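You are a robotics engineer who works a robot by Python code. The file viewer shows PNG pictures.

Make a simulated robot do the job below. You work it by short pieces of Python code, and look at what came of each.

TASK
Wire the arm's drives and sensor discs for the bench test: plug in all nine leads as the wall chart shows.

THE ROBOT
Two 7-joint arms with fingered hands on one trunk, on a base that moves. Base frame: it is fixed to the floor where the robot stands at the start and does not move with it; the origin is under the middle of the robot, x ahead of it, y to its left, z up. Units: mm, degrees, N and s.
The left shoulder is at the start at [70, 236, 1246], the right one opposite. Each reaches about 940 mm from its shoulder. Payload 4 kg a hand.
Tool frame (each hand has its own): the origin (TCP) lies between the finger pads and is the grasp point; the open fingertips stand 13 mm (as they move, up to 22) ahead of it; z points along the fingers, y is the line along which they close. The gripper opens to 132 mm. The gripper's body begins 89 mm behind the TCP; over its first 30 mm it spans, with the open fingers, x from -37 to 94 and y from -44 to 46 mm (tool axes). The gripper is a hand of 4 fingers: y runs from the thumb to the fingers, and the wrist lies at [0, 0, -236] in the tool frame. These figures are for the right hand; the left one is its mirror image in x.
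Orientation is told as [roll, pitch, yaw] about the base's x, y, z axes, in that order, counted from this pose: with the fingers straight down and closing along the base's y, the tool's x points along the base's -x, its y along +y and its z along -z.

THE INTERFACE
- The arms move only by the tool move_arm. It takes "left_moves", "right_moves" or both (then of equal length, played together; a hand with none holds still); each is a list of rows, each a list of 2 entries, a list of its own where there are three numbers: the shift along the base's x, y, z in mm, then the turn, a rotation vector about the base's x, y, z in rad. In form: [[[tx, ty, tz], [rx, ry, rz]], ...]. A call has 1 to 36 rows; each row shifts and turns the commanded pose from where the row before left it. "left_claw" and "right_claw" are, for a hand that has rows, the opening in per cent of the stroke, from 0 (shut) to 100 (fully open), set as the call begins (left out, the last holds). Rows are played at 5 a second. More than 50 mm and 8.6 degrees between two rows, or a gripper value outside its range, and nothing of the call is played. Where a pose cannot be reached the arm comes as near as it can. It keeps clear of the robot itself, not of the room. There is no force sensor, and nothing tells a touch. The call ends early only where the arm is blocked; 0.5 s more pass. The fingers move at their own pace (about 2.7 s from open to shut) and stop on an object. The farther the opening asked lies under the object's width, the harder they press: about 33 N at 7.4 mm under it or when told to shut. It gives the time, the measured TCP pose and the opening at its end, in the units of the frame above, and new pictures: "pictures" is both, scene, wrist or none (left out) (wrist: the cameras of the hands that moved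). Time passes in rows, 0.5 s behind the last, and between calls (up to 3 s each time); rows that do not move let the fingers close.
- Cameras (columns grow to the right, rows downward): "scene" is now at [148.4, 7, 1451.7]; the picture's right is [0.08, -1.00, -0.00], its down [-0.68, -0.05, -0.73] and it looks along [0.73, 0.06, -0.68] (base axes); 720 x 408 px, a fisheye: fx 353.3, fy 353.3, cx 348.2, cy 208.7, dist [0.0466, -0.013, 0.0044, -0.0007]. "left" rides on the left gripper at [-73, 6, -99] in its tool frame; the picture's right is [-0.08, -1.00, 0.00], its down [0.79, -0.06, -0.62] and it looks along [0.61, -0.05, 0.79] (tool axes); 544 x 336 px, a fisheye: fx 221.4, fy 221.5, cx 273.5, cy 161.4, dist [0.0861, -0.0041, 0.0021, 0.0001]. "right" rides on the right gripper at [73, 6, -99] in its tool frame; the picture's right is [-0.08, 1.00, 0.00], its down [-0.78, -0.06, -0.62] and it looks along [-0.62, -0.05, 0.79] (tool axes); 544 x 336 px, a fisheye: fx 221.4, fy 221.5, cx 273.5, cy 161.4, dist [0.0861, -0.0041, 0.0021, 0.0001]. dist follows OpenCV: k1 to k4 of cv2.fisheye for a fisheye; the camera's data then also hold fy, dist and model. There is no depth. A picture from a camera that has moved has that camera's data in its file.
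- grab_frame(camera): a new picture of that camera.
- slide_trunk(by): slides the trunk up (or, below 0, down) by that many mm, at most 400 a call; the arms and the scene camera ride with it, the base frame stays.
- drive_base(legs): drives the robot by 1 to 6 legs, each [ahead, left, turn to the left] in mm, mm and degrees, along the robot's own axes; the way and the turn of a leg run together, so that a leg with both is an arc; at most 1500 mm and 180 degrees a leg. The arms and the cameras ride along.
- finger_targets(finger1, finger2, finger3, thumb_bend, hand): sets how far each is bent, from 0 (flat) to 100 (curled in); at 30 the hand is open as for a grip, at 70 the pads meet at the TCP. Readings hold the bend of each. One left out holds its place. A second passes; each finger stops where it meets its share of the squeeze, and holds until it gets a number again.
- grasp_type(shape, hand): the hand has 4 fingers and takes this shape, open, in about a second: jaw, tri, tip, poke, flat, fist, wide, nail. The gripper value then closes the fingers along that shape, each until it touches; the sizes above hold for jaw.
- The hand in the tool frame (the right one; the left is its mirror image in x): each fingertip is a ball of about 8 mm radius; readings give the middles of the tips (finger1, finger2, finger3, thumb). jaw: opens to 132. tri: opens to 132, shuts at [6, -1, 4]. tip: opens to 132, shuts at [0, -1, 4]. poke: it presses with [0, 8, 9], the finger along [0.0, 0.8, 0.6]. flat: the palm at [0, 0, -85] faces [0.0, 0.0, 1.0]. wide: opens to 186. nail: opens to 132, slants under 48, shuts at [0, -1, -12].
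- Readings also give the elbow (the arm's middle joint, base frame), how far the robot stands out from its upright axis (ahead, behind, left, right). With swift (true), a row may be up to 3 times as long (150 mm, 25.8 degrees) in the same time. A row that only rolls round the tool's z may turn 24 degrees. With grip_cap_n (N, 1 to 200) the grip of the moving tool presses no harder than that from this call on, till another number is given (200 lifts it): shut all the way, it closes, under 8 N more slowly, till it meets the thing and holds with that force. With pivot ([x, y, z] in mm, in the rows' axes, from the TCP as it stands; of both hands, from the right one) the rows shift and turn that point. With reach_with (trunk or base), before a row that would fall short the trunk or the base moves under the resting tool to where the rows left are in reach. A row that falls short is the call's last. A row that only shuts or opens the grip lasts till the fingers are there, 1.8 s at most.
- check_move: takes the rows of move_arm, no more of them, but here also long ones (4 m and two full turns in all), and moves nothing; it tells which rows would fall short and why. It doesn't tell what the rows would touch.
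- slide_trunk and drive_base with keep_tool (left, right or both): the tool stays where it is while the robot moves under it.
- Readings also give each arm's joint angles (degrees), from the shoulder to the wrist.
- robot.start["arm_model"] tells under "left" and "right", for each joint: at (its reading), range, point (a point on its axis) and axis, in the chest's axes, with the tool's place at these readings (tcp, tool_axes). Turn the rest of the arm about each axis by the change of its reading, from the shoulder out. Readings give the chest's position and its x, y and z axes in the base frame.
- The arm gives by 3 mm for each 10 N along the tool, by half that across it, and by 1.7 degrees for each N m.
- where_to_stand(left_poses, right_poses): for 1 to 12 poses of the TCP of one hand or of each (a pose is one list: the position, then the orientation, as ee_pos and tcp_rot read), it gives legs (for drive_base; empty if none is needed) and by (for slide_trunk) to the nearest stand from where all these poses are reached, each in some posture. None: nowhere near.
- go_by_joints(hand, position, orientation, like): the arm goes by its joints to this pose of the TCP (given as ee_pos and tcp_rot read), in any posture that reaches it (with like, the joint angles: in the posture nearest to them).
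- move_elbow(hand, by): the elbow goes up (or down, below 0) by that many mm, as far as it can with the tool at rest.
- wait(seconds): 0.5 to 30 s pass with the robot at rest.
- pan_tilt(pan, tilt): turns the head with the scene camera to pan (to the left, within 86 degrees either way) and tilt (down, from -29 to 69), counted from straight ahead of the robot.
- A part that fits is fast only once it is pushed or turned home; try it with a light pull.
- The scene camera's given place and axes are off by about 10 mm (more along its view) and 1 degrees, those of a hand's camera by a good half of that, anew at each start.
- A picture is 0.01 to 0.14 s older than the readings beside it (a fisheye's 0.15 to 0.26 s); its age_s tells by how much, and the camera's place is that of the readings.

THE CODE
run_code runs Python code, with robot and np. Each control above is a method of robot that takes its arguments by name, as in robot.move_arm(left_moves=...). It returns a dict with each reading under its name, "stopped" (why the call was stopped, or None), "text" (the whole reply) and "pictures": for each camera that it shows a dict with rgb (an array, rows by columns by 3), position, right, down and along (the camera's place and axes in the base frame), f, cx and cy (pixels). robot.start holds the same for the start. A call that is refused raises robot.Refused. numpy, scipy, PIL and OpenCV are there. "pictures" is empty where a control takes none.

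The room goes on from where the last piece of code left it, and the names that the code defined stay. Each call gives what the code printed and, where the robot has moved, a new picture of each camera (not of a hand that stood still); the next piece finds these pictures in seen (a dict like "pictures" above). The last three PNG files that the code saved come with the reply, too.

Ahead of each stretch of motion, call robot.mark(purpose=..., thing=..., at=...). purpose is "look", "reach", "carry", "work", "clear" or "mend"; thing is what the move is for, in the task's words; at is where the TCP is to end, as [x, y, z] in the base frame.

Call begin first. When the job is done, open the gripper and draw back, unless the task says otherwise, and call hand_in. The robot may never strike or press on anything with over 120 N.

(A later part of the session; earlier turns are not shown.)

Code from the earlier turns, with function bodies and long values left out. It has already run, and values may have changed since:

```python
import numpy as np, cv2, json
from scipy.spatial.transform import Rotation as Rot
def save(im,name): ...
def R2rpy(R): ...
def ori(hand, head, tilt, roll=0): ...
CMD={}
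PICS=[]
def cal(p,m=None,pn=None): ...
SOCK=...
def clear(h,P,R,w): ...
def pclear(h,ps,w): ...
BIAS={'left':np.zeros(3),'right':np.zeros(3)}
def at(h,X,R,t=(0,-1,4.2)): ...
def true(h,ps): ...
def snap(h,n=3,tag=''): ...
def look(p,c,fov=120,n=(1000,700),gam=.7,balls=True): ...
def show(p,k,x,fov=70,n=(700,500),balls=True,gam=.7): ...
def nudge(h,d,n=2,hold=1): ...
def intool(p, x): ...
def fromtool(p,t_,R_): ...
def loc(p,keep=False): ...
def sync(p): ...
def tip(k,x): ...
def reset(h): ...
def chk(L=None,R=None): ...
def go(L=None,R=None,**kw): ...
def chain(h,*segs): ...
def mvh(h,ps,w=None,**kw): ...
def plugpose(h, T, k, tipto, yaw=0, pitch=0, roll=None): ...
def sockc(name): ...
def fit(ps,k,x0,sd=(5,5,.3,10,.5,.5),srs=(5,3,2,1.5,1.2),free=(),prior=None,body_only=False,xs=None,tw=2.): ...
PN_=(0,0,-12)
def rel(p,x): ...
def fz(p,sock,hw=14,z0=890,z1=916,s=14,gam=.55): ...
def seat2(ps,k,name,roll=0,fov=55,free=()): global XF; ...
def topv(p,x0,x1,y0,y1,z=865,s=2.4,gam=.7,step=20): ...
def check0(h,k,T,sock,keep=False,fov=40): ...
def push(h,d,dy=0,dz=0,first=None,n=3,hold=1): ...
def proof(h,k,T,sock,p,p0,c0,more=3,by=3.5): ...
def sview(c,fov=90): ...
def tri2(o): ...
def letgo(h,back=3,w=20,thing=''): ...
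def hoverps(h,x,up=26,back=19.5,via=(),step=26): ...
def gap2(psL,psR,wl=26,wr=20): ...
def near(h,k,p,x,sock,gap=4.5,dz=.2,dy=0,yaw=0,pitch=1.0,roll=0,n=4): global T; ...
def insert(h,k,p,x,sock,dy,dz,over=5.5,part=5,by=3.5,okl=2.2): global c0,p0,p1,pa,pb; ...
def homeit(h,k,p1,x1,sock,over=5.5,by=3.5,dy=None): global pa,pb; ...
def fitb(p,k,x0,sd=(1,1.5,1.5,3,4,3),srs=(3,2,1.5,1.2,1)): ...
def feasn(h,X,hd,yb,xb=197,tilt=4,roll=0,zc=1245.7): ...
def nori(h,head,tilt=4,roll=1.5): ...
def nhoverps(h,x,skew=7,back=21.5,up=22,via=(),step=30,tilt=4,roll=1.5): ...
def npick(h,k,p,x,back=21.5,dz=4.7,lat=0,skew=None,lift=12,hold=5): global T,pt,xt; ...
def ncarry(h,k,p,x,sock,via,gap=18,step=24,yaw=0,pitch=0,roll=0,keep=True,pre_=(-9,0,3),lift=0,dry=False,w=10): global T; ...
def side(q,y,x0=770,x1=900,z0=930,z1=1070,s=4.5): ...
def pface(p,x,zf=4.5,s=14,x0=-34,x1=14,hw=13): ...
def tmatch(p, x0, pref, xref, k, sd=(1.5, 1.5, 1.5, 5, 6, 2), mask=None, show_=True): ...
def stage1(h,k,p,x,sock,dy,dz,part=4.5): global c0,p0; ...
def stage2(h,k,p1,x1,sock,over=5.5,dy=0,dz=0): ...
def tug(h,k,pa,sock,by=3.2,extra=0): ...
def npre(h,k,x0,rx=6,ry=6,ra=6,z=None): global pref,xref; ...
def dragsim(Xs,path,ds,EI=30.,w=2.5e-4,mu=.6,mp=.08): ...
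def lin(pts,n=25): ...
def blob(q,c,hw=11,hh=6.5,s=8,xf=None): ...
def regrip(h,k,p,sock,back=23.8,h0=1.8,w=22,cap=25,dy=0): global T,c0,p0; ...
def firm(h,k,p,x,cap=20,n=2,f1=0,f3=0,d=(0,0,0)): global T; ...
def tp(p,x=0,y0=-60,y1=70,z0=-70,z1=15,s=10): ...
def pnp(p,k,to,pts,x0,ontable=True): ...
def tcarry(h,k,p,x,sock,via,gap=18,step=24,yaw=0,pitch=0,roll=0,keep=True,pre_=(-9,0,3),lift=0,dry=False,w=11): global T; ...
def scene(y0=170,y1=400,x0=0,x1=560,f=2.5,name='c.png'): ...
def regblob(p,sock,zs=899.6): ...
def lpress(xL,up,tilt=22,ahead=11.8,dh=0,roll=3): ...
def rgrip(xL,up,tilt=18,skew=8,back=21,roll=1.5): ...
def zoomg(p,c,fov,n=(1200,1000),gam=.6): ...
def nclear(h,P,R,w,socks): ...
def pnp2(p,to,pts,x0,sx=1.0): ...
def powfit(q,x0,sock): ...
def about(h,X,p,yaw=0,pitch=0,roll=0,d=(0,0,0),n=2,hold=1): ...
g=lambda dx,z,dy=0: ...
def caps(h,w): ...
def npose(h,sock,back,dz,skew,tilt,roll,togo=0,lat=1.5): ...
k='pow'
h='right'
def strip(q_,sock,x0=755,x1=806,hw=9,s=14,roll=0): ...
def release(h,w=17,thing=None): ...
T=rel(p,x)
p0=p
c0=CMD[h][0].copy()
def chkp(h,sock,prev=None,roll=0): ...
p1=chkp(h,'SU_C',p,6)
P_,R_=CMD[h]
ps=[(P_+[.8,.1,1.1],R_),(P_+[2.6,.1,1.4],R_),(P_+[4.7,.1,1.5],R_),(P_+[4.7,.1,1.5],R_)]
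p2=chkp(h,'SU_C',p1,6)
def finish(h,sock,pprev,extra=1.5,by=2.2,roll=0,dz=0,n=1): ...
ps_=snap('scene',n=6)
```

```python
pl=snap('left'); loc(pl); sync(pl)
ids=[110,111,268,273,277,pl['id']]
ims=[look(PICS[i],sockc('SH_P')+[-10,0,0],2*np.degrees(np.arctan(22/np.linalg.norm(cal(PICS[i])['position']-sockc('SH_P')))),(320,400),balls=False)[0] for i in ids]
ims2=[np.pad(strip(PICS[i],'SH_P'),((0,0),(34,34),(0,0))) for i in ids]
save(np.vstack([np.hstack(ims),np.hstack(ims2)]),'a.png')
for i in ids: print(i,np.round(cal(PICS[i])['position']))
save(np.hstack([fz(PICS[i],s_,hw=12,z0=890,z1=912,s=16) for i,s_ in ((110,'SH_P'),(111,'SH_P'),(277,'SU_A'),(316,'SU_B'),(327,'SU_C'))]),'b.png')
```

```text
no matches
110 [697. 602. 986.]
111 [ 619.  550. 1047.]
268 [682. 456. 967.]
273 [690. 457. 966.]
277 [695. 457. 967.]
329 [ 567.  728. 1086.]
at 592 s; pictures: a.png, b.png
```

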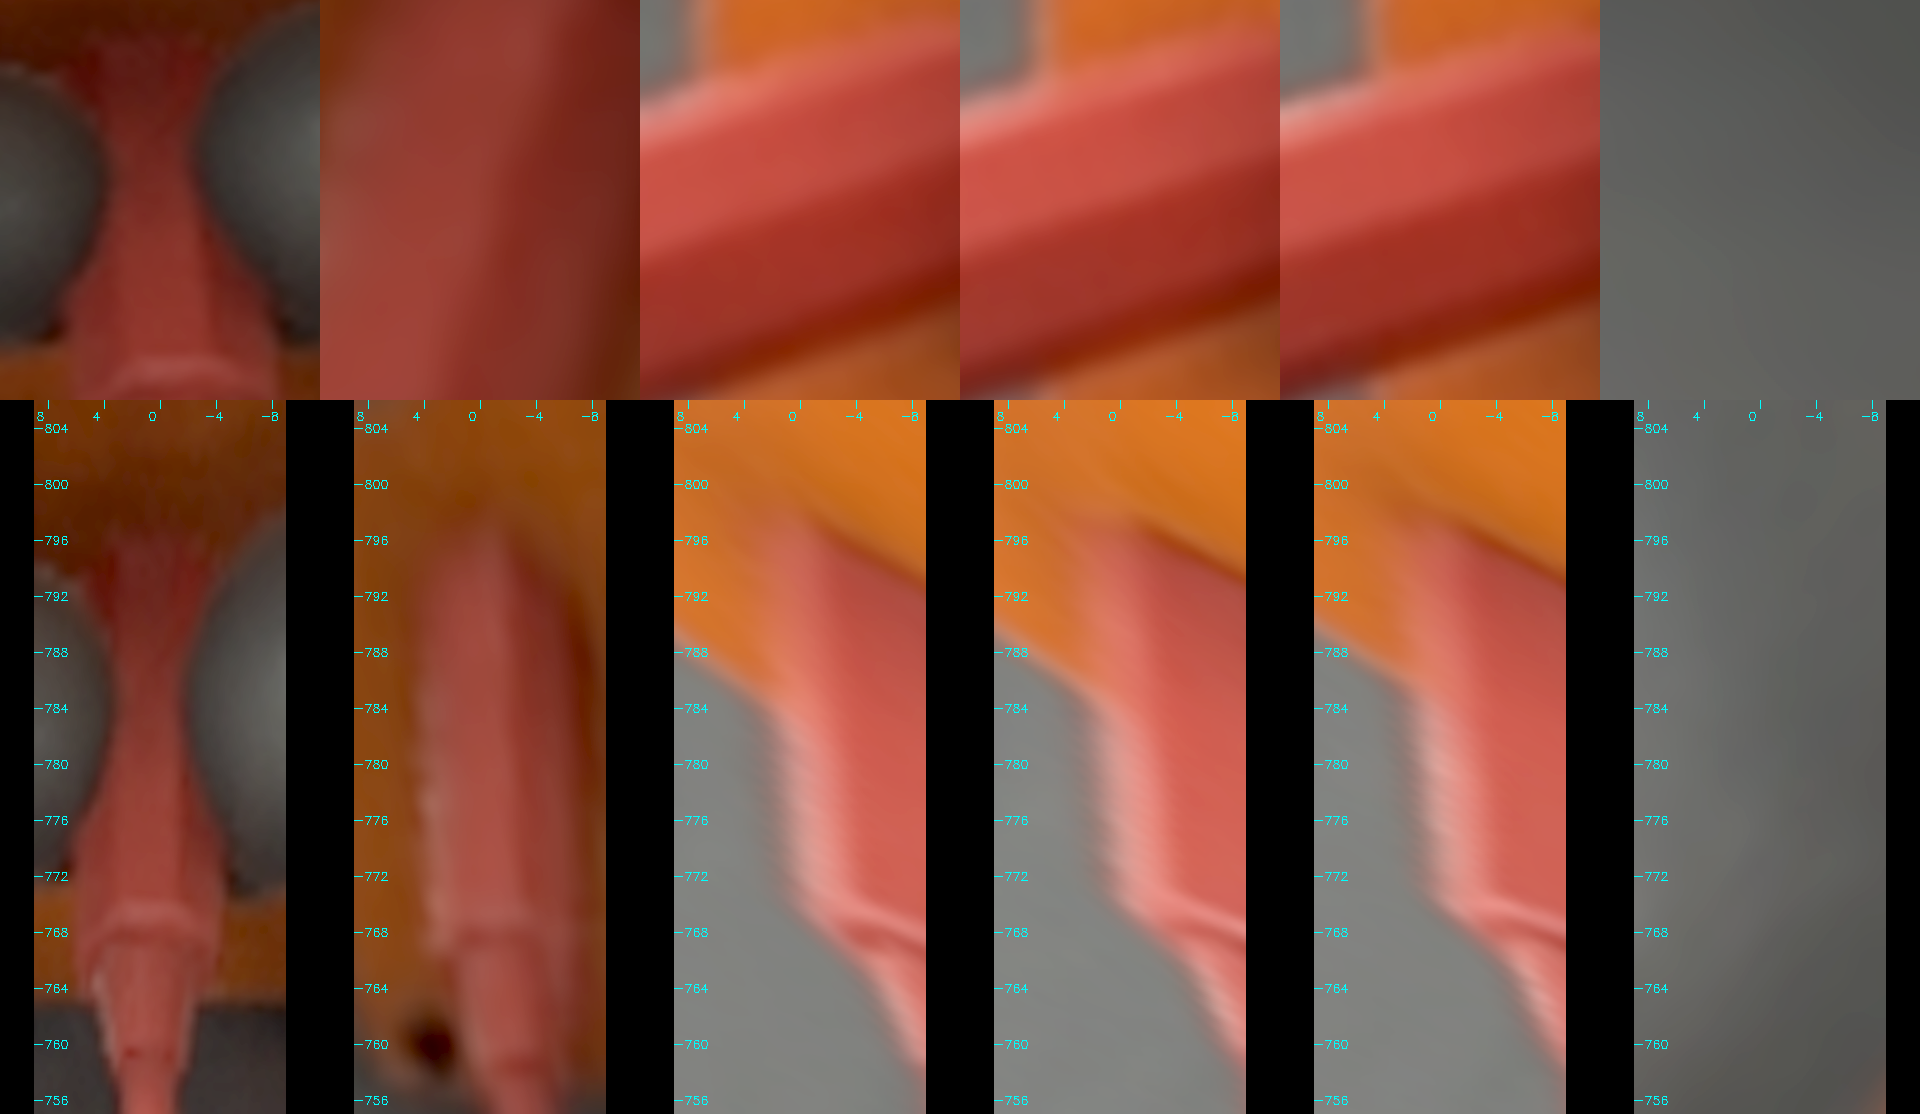

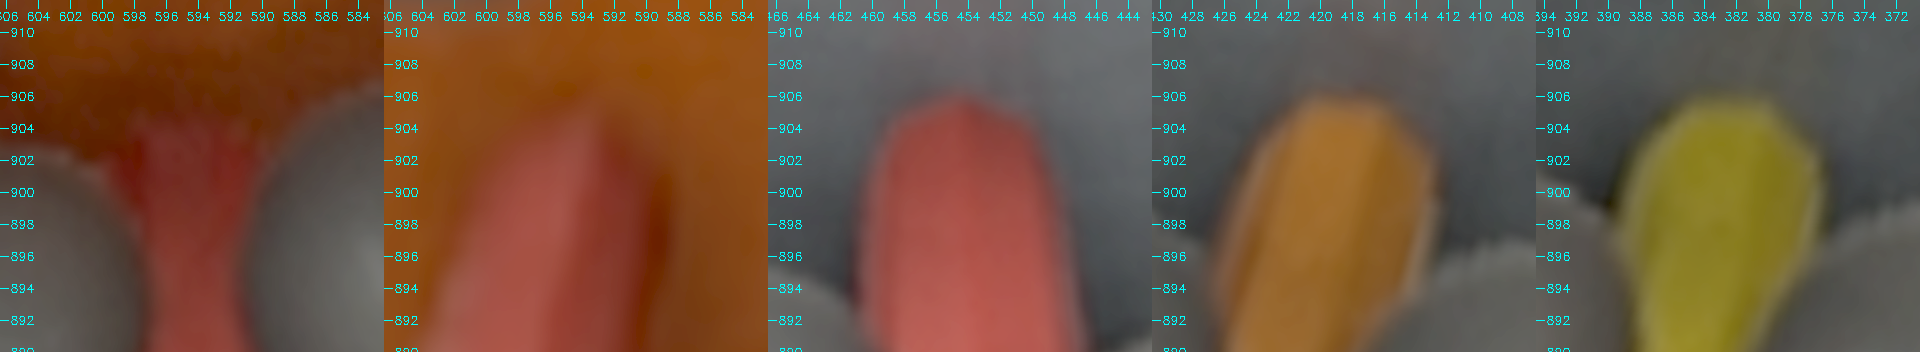

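```python
i1=seat2([PICS[i] for i in (111,268,277)],'pow','SH_P',roll=-10,fov=24)
i2=seat2([PICS[i] for i in (284,287,327)],'pow','SU_A',roll=22,fov=24)
save(np.hstack([i1,i2]),'a.png')
```

```text
fit pow [797.2, 594.4, 900.0, 1.9, 1.5, -6.1] sd [0.2, 0.2, 0.1, 0.5, 0.4, 0.8] inl 0.94
SH_P front of body off socket [-0.4 -0.   0.1]
fit pow [797.6, 454.7, 900.0, 2.0, 0.2, 23.9] sd [0.2, 0.2, 0.1, 0.6, 0.4, 1.1] inl 0.94
SU_A front of body off socket [-0.1  0.2  0.1]
at 592 s; pictures: a.png
```

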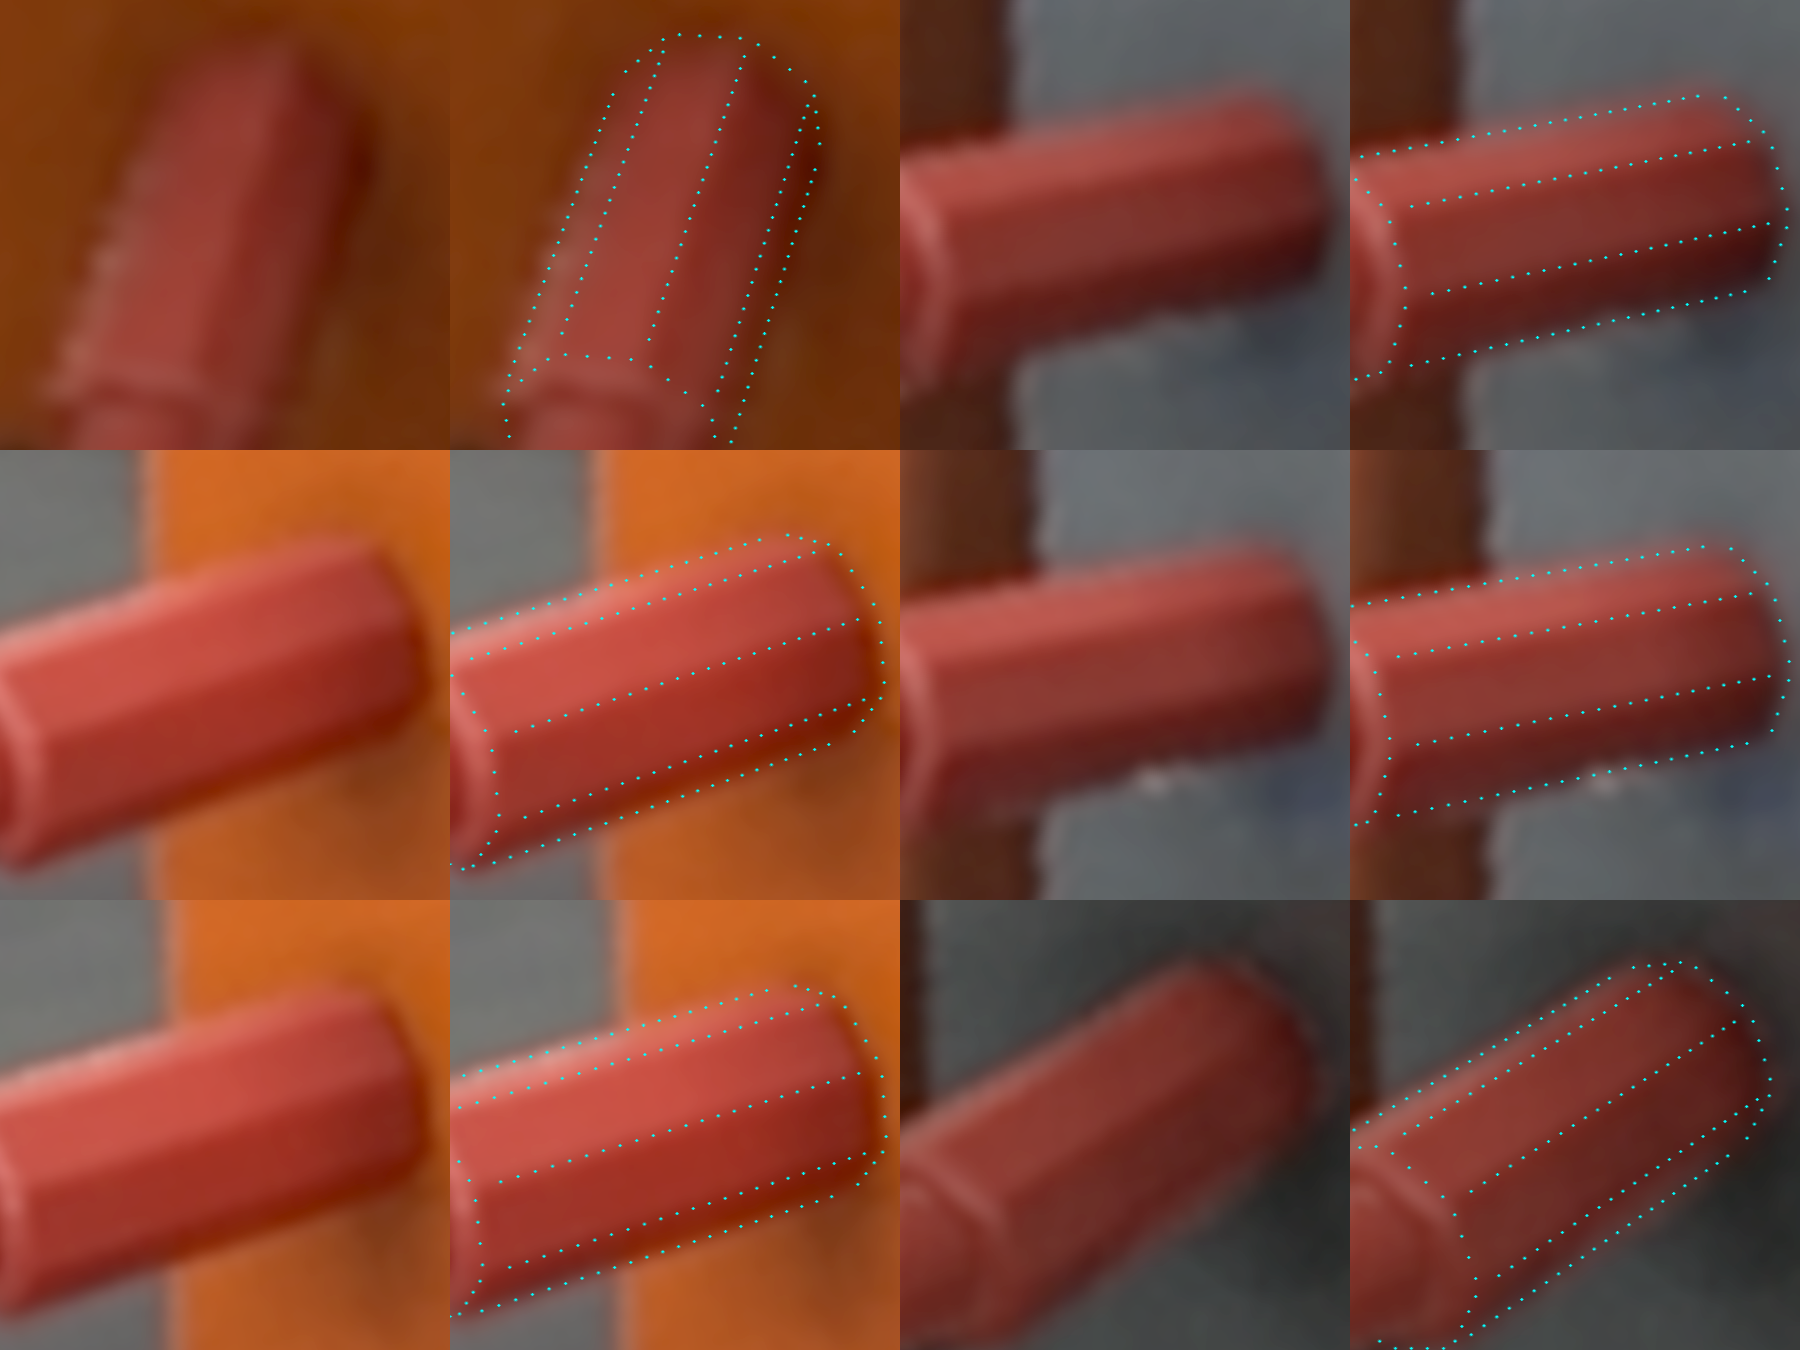

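```python
xo=np.array([578,30,866.2,-99,0,0.])
hr='right'; sv=CMD[hr]; P_,R_=sv; CMD[hr]=(P_+[1,0,1.5],R_)
psR=chain(hr,([(P_+[-6,-3,17],R_)],9),([at(hr,(725,340,965),nori(hr,6,12,10),PN_),at(hr,(670,100,1010),nori(hr,12,14,3),PN_),at(hr,(675,-175,985),nori(hr,10,14,2),PN_)],36)); CMD[hr]=sv
psL,G=nhoverps('left',xo,skew=3,back=23,up=20,via=[at('left',(615,400,1005),nori('left',-72,13,1.5),PN_),at('left',(592,140,945),nori('left',-96,14,1.5),PN_)],step=36,tilt=14,roll=1.5)
psL=[CMD['left']]*3+psL+[psL[-1]]; print(len(psL),len(psR))
pclear('left',true('left',psL),22); pclear(hr,true(hr,psR),22); print(gap2(psL,psR,22,22)); print(chk(L=psL,R=psR))
```

```text
24 19
clear (box,table) {'thumb': (132.3, 19.0), 'finger': (189.6, 20.5), 'rear': (231.6, 17.6), 'front': (226.7, 28.7), 'cam': (169.3, 82.2), 'palm': (168.7, 100.7)}
clear (box,table) {'thumb': (13.9, 39.1), 'finger': (17.6, 51.7), 'rear': (44.9, 70.5), 'front': (-0.1, 78.5), 'cam': (106.8, 110.1), 'palm': (28.2, 119.4)}
[207. 202. 189. 163. 160. 158. 157. 156. 156. 156. 156. 162. 169. 175. 177. 176. 175. 174. 175. 143. 108. 107. 106. 106.]
True
at 592 s; pictures: scene
```

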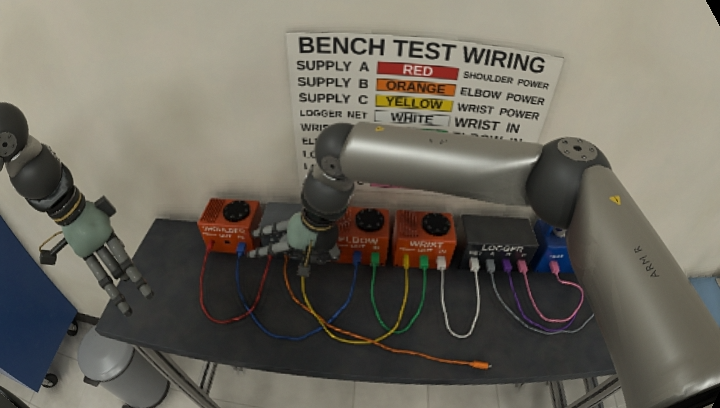

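```python
release('right',17,'yellow lead, left plug')
h='left'; THING='orange lead, right plug'; robot.mark(purpose='reach',thing=THING,at=list(G))
go(L=psL,R=psR,lw=22,rw=24)
p,x=npre(h,k,xo)
pr=snap('right'); loc(pr); sync(pr)
```

```text
7.8 [0.0, 73.0, 0.0, 56.0]
t 598.9 stopped None base [205.0, 252.8, -0.5] chest [205.5, 249.0, 1244.2]
left [581.1, 49.7, 879.1] [1.5, 13.9, 78.3] w 21.9 q [103.1, -12.5, -114.9, 93.2, -47.3, 11.1, 7.0]
right [674.1, -174.7, 968.8] [2.2, -13.8, 9.7] w 23.6 q [115.0, 81.2, -111.8, 115.5, -77.7, 0.9, 24.0]
 err left [ 0.4 -0.2  1.7] [ 0.1 -0.1 -0.1] None
 err right [-1.8  0.5 -3.7] [0.1 0.2 0.2] None
no matches
bias [0.5 0.1 2.3]
fit pow [578.8, 28.9, 866.1, -99.7, -0.1, 8.3] sd [0.2, 0.4, 0.3, 0.5, 0.3, 1.6] inl 0.83
pinch in plug frame [-24.1  -0.8  25.1] plug ypr with hand upright [  2.4 -13.8  10.2]
pinch [582.1  52.7 891.3] [[-0.6, 19.8, -10.9], [0.1, -19.8, -13.3]]
loc 331 n 8 [-0.3, -1.0, 0.44, 0.13, -0.03, 0.02] med 0.14
at 599 s; pictures: scene, right, left, a.png
```

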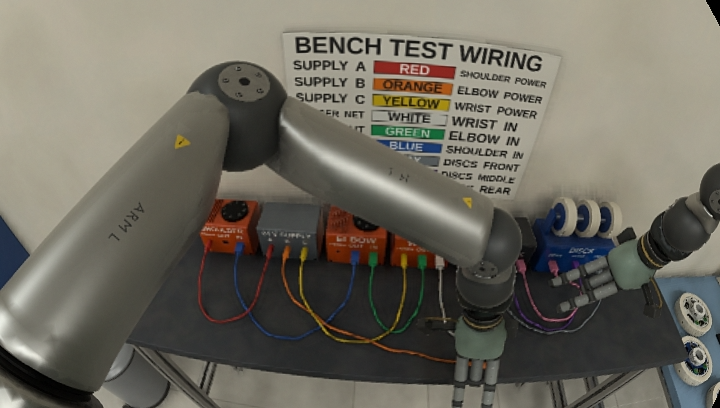

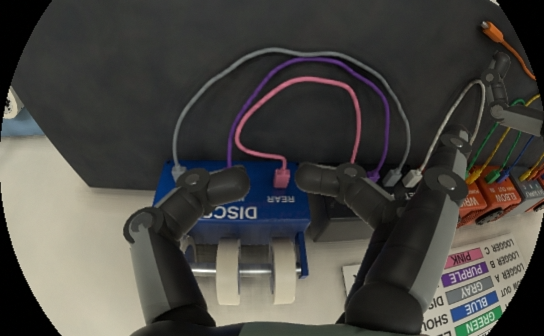

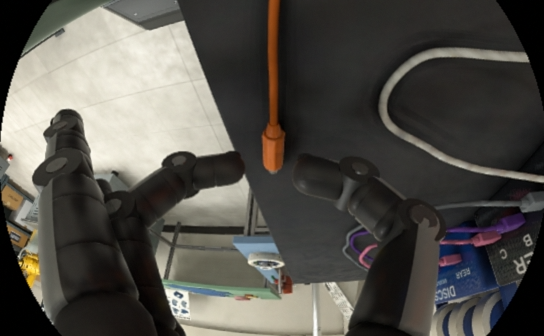

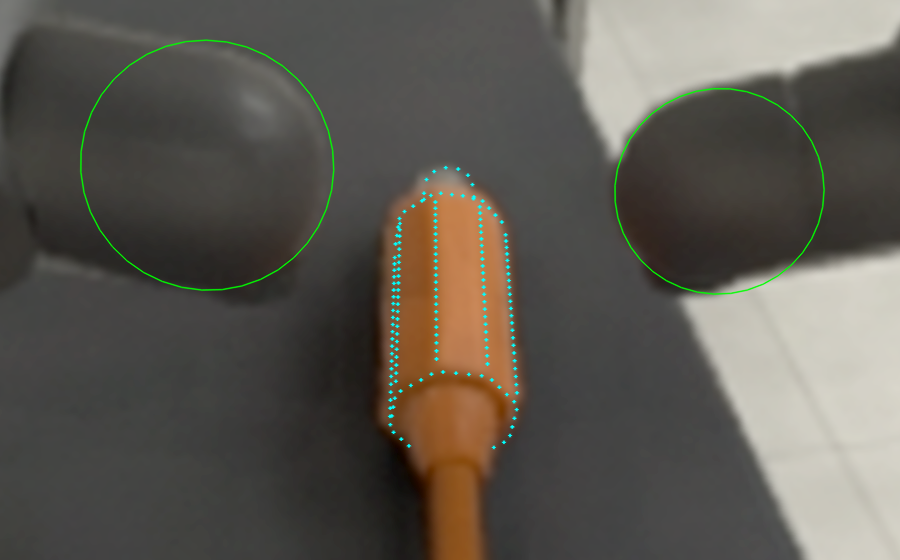

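```python
xz=fit([p],k,x,sd=(4,4,2,6,.3,20),srs=(1.5,1.2,1)); rel(p,xz)
p,x=npick(h,k,p,x,back=23.0,dz=3.0,lat=0,skew=4,lift=10)
```

```text
fit pow [579.8, 29.9, 867.0, -98.4, -0.3, 14.1] sd [0.2, 0.9, 0.7, 0.3, 0.3, 1.2] inl 0.68
pinch in plug frame [-23.   -1.2  24.1] plug ypr with hand upright [  3.7 -14.   16.3]
down by [  0.6  -1.1 -22.2] turn -1.9980238441655729
9.7 [9.0, 74.0, 9.0, 91.0]
no matches
fit pow [579.0, 30.1, 865.8, -100.0, -0.9, 11.4] sd [0.2, 0.9, 0.6, 0.4, 0.5, 1.4] inl 0.72
pinch in plug frame [-22.6  -0.9   2.6] plug ypr with hand upright [  3.9 -14.6  13.8]
7.0 [13.0, 73.0, 17.0, 89.0]
no matches
fit pow [577.1, 31.5, 873.2, -100.3, -1.5, 12.9] sd [0.2, 0.6, 0.3, 0.4, 0.5, 1.3] inl 0.74
pinch in plug frame [-22.2  -1.    3.4] plug ypr with hand upright [  3.7 -15.1  15.2]
at 602 s; pictures: scene, left, a.png
```

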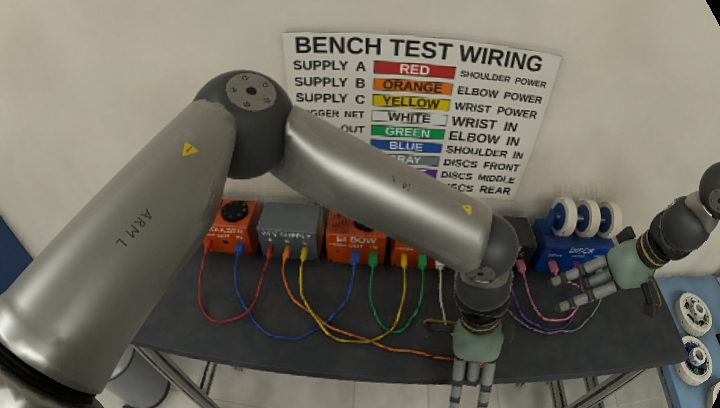

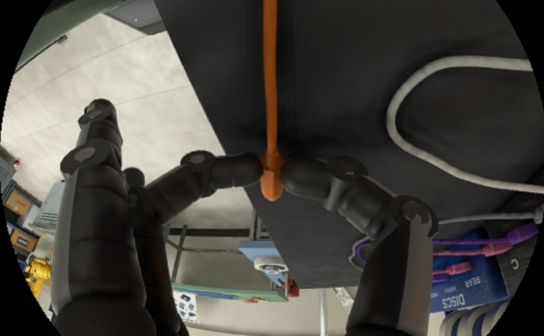

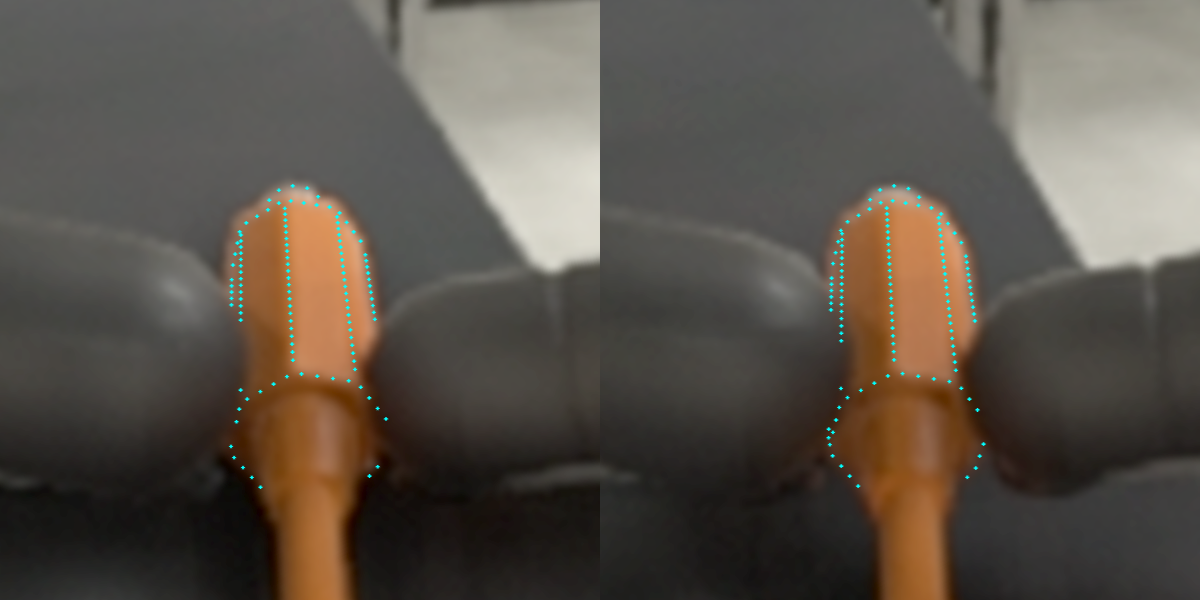

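```python
robot.mark(purpose='carry',thing=THING+' to ELBOW POWER',at=[775,314,890])
p,x=firm(h,k,p,x,cap=200,d=(1,3,12)); print(p['tips'].tolist())
T1=intool(p,x)
for rl in (13,15,16,17,19):
    rp=Rot.from_matrix(ori(h,0,0)@T1[1]).as_euler('ZYX',degrees=True)[2]-rl
    P_,R_=plugpose(h,T1,k,sockc('EL_P')+[8.7,0,0],yaw=0,pitch=-1.5,roll=rp); P_=P_+BIAS[h]
    print(rl,round(rp,1),R2rpy(R_),{a:float(b) for a,b in nclear(h,P_,R_,6.5,{'EL_O':'net','EL_I':'net','SU_C':'pow'}).items()},{a:(float(b[0]),float(b[1])) for a,b in clear(h,P_,R_,6.5).items() if a in('front','thumb','palm')})
```

```text
5.0 [18.0, 74.0, 25.0, 89.0]
[[-24.0, 102.7, -13.1], [0.4, 9.4, -11.4], [22.4, 102.5, -12.4], [-0.2, -12.9, -13.2]] [0.0, 74.0, 0.0, 89.0]
no matches
fit pow [578.9, 33.6, 884.5, -102.0, -0.6, 13.3] sd [0.2, 0.7, 0.4, 0.4, 0.5, 1.4] inl 0.80
pinch in plug frame [-21.9  -1.    3.8] plug ypr with hand upright [  1.8 -14.2  15.3]
bias [-0.7  0.7 -0.4]
[[-24.0, 102.7, -13.1], [0.4, 9.4, -11.4], [22.4, 102.5, -12.4], [-0.2, -12.9, -13.2]]
13 2.3 [  12.9   12.8 -178.6] {'thumb SU_C': 4.0, 'finger EL_O': -0.3} {'thumb': (12.2, 31.3), 'front': (-4.7, 63.4), 'palm': (22.0, 109.9)}
15 0.3 [  15.    12.7 -178.1] {'thumb SU_C': 2.1, 'finger EL_O': 0.7} {'thumb': (12.2, 30.1), 'front': (-5.0, 66.8), 'palm': (20.7, 108.3)}
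16 -0.7 [  16.    12.7 -177.8] {'thumb SU_C': 1.1, 'finger EL_O': 1.2} {'thumb': (12.2, 29.6), 'front': (-5.3, 68.5), 'palm': (20.1, 107.5)}
17 -1.7 [  17.    12.6 -177.6] {'thumb SU_C': 0.2, 'finger EL_O': 1.6} {'thumb': (12.2, 29.0), 'front': (-5.4, 70.2), 'palm': (19.5, 106.7)}
19 -3.7 [  19.1   12.5 -177.1] {'thumb SU_C': -1.8, 'finger EL_O': 2.6} {'thumb': (12.2, 27.8), 'front': (-5.5, 73.6), 'palm': (18.2, 104.9)}
at 604 s; pictures: scene, left, a.png
```

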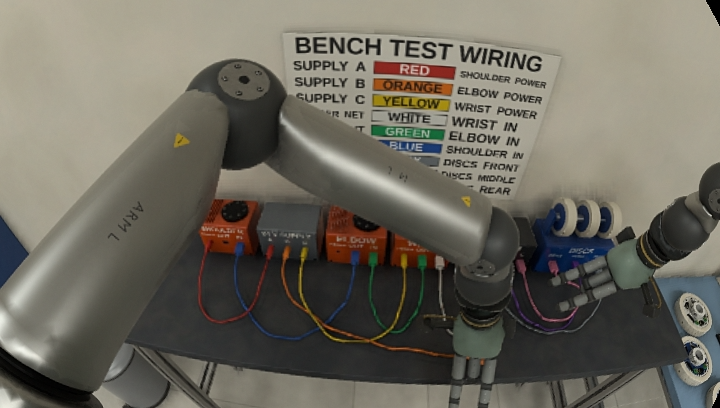

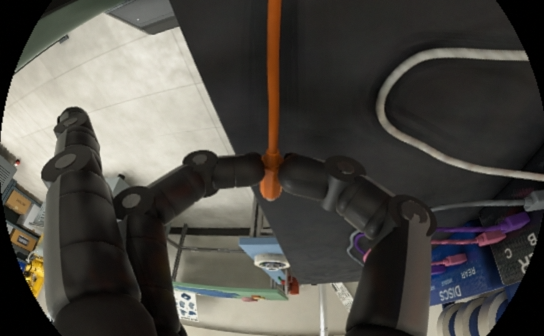

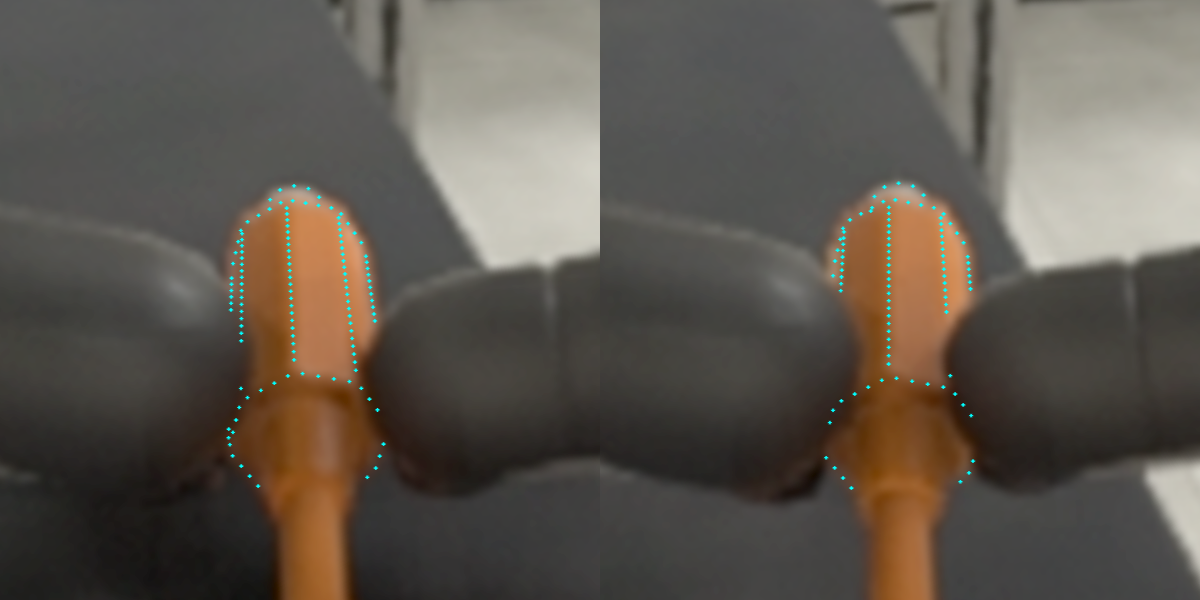

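```python
via=[((583,78,935),-98,14,2),((578,160,980),-78,14,4),((598,262,985),-46,14,8),((655,310,962),-16,14,12),((712,314,930),-4,13,15)]
ok=ncarry(h,k,p,x,'EL_P',via,gap=13,yaw=0,pitch=-1.5,roll=-0.2,w=7,pre_=(-9,0,4),step=22,dry=True); print(ok)
if ok:
    p,x=ncarry(h,k,p,x,'EL_P',via,gap=13,yaw=0,pitch=-1.5,roll=-0.2,w=7,pre_=(-9,0,4),step=22)
    x0_=fromtool(p,*T1); xx=fit([p],k,x0_,sd=(.5,.6,.5,1.5,.7,6),srs=(1.2,1)); print(tip(k,xx)-sockc('EL_P'))
    save(np.hstack([show(p,k,x0_,45,(600,714),False),show(p,k,xx,45,(600,714),False),strip(p,'EL_P',x0=745,x1=796,roll=0)]),'b.png')
```

```text
clear (box,table) {'thumb': (33.9, 29.8), 'finger': (35.9, 38.3), 'rear': (60.9, 36.6), 'front': (16.3, 47.7), 'cam': (127.4, 94.5), 'palm': (36.6, 108.0)}
26 rows; end [  15.4   12.7 -178. ]
clear (box,table) {'thumb': (12.2, 29.8), 'finger': (14.2, 38.3), 'rear': (39.4, 57.5), 'front': (-5.1, 67.6), 'cam': (105.8, 94.5), 'palm': (20.5, 108.0)}
True
clear (box,table) {'thumb': (33.9, 29.8), 'finger': (35.9, 38.3), 'rear': (60.9, 36.6), 'front': (16.3, 47.7), 'cam': (127.4, 94.5), 'palm': (36.6, 108.0)}
26 rows; end [  15.4   12.7 -178. ]
clear (box,table) {'thumb': (12.2, 29.8), 'finger': (14.2, 38.3), 'rear': (39.4, 57.5), 'front': (-5.1, 67.6), 'cam': (105.8, 94.5), 'palm': (20.5, 108.0)}
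t 609.5 stopped None base [205.0, 252.8, -0.5] chest [204.7, 250.1, 1245.3]
left [759.7, 310.6, 891.7] [15.3, 12.4, -178.2] w 106.1 q [100.1, 30.4, -113.9, 105.4, -51.6, -4.6, 73.9]
 err left [ 1.9  0.4 -2. ] [ 0.1  0.3 -0.2] None
loc 335 n 22 [-0.37, -0.22, -0.17, 0.06, -0.08, -0.01] med 0.12
fit pow [777.2, 313.8, 899.4, -0.2, -1.5, -0.4] sd [0.6, 0.1, 0.4, 0.5, 0.5, 2.0] inl 0.68
pinch in plug frame [-21.8  -0.3   3.6] plug ypr with hand upright [  1.8 -13.9  14.9]
hand [758.1 310.5 892.3] tip off socket [-12.1  -0.2  -0.7] ypr [-0.2 -1.5 -0.4]  | unrefitted [-12.   -0.5  -1.2]
fit pow [777.4, 313.8, 899.3, -0.2, -1.6, -0.2] sd [0.4, 0.1, 0.3, 0.4, 0.4, 1.9] inl 0.73
[-11.9  -0.2  -0.8]
at 610 s; pictures: scene, left, a.png, b.png
```

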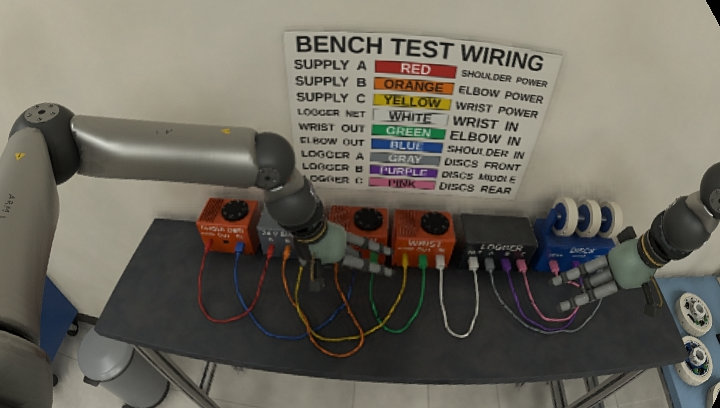

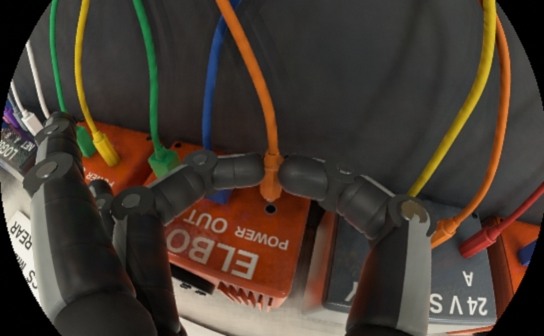

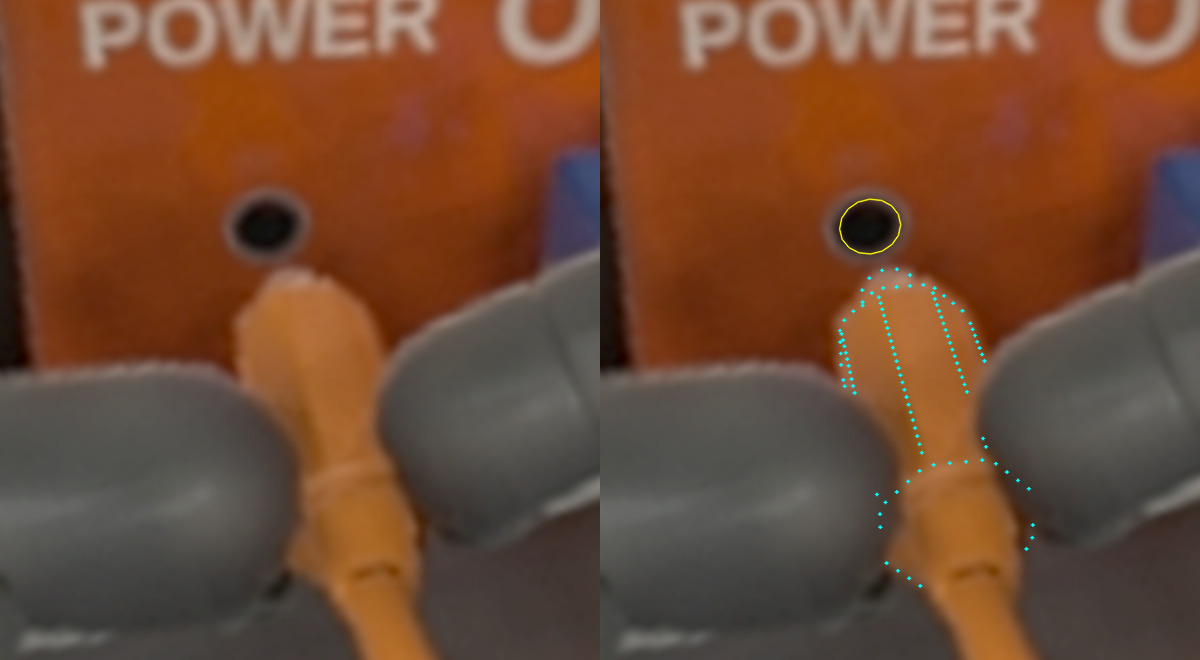

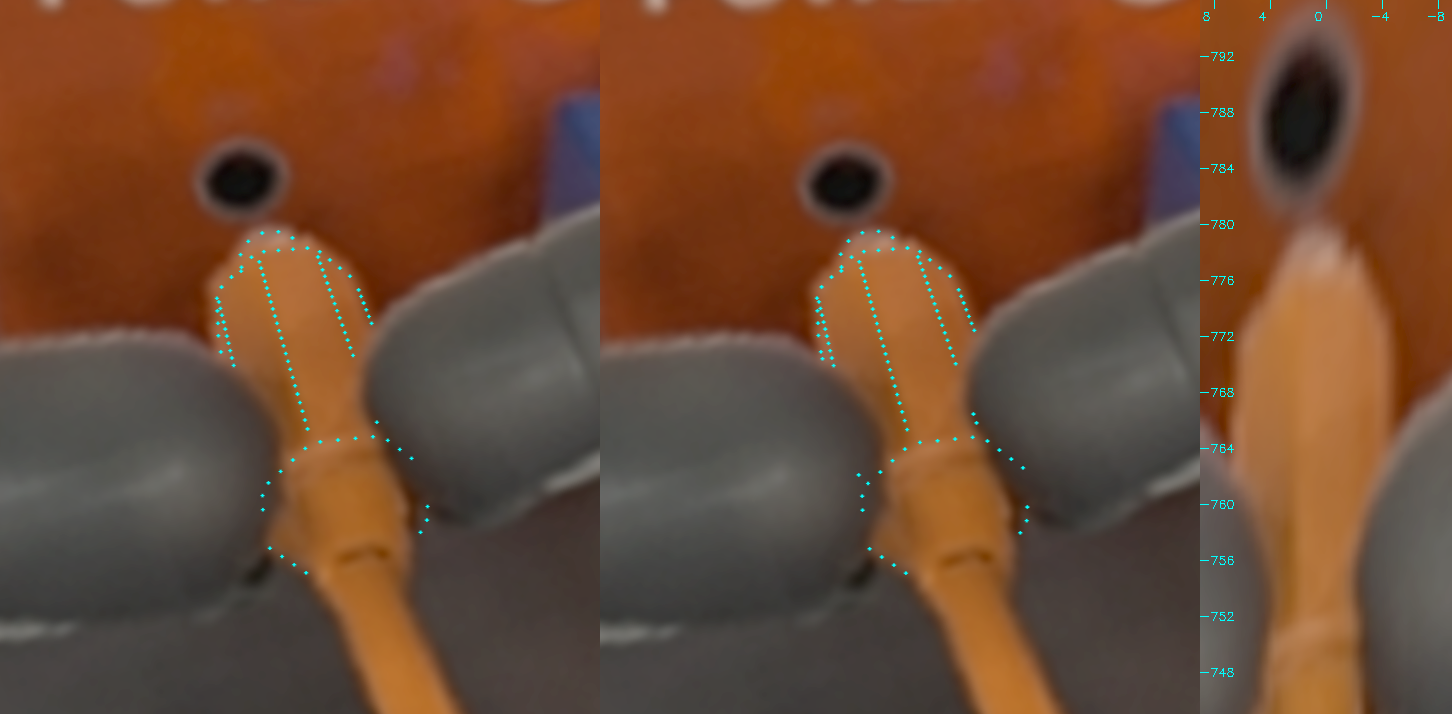

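```python
x=xx; SOCK['EL_P']+=0.2
p,x=near(h,k,p,x,'EL_P',gap=2.0,dz=0.1,dy=0,yaw=-0.4,pitch=-1.5,roll=x[5],n=3)
save(np.hstack([fz(p,'EL_P',hw=12,z0=880.25,z1=910,s=24),strip(p,'EL_P',roll=0)]),'b.png')
```

```text
loc 336 n 26 [0.84, -1.16, -0.77, 0.11, -0.04, -0.01] med 0.12
hand [766.1 311.2 893.5] tip off socket [-4.   0.3  0.4] ypr [-0.1 -1.6 -0.2] tips [[0.4, 9.4, -11.4], [-0.2, -12.9, -13.2]]
at 610 s; pictures: scene, left, a.png, b.png
```

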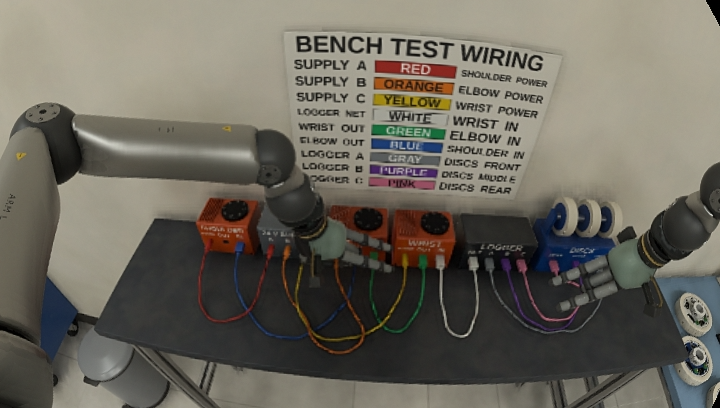

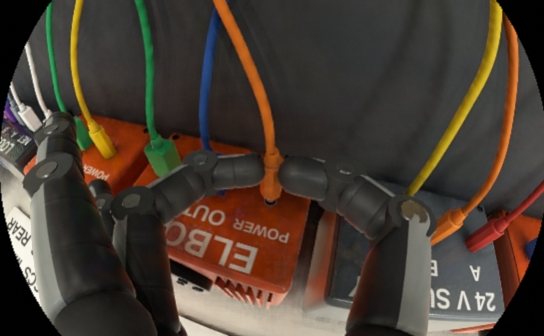

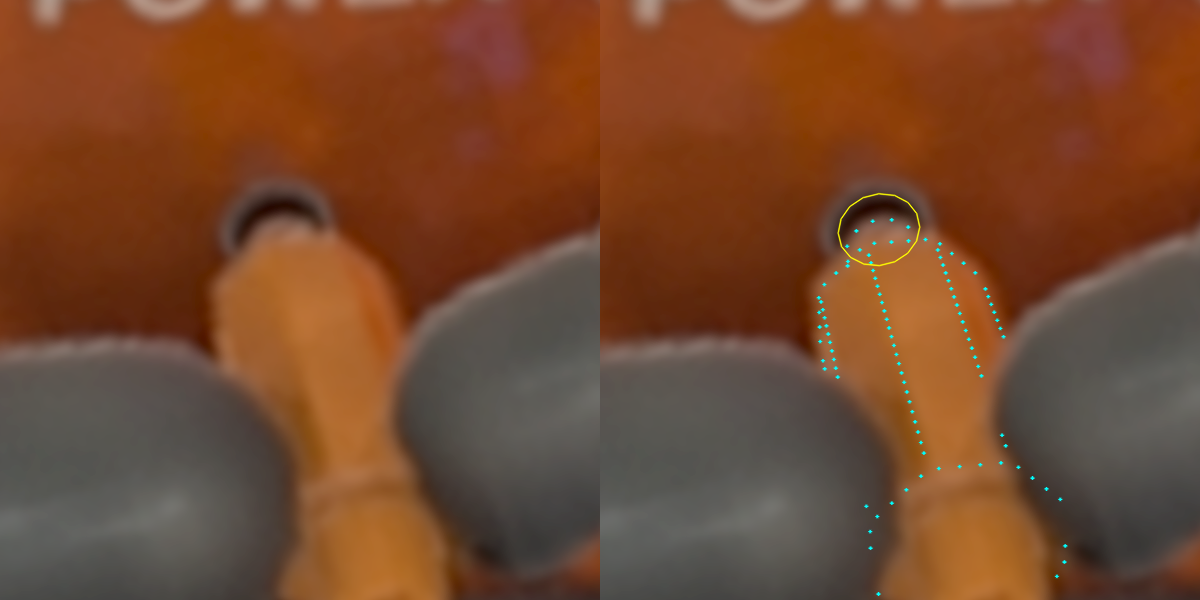

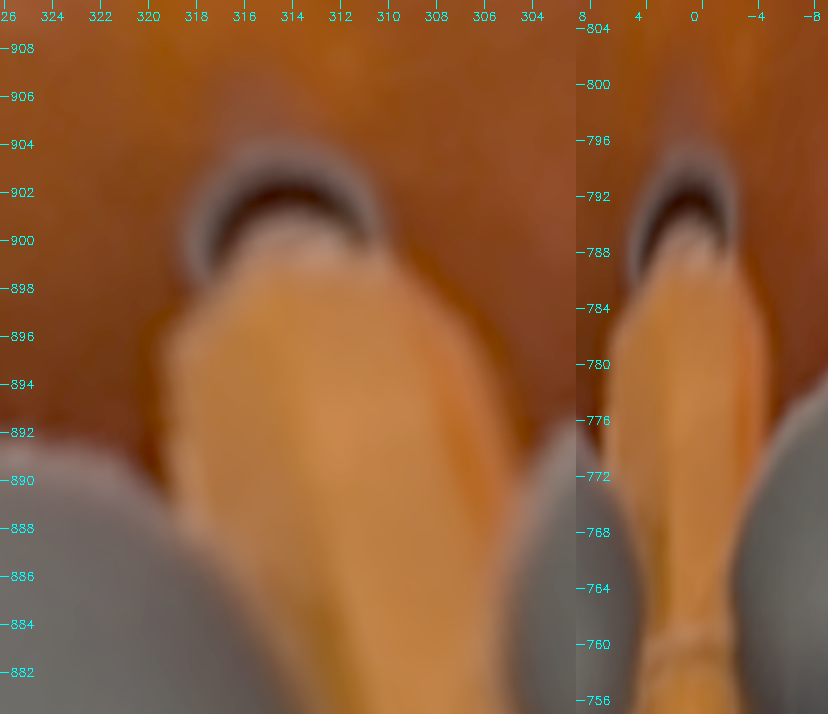

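```python
p0=p; c0=CMD[h][0].copy(); push(h,4.0+4.5,-0.3,-0.45,first=1.5,n=3)
print('free offset',p0['P']-c0)
p1=chkp(h,'EL_P',p,0); print(nclear(h,p1['P'],p1['R'],6.5,{'SU_C':'pow','EL_O':'net'}),tip(k,fromtool(p1,*T))-sockc('EL_P'))
```

```text
free offset [-1.7  0.5 -1. ]
loc 337 n 24 [-1.29, 0.4, -0.46, -0.05, -0.05, 0.06] med 0.11
hand [772.4 310.4 894. ] [  15.3   12.2 -178.3] pinch [770.  315.3 905.1] deflection [-2.1 -0.4  0.9]
{'thumb SU_C': np.float64(3.7), 'finger EL_O': np.float64(2.0)} [ 2.5 -0.5  0.8]
at 612 s; pictures: scene, left, b.png
```

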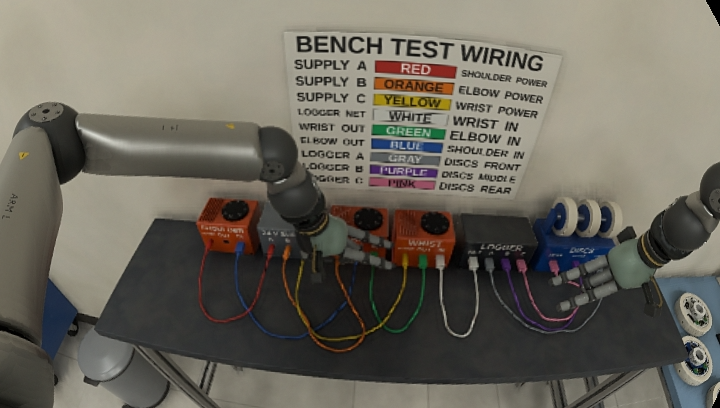

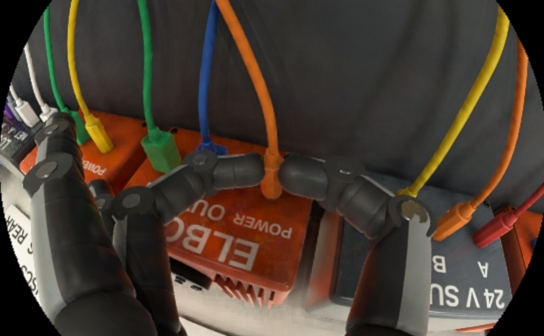

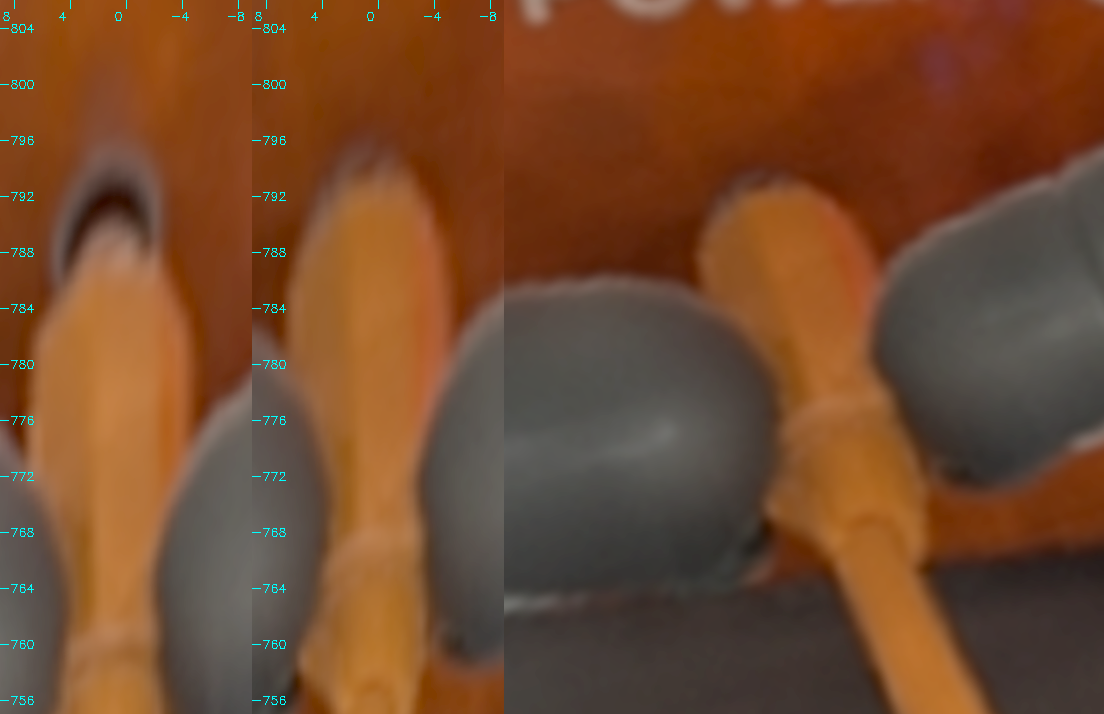

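```python
P_,R_=CMD[h]
ps=[(P_+[1,.1,-.5],R_),(P_+[2.8,0,-.5],R_),(P_+[4.7,-.1,-.4],R_),(P_+[4.7,-.1,-.4],R_)]
mvh(h,ps,quiet=True); p2=chkp(h,'EL_P',p1,0)
```

```text
loc 338 n 25 [-0.5, 0.06, 0.65, -0.0, -0.02, 0.05] med 0.11
hand [775.1 310.9 892.6] [  15.3   12.2 -178.5] pinch [772.8 315.9 903.9] deflection [-4.2  0.1 -0.1]
at 612 s; pictures: scene, left, b.png
```

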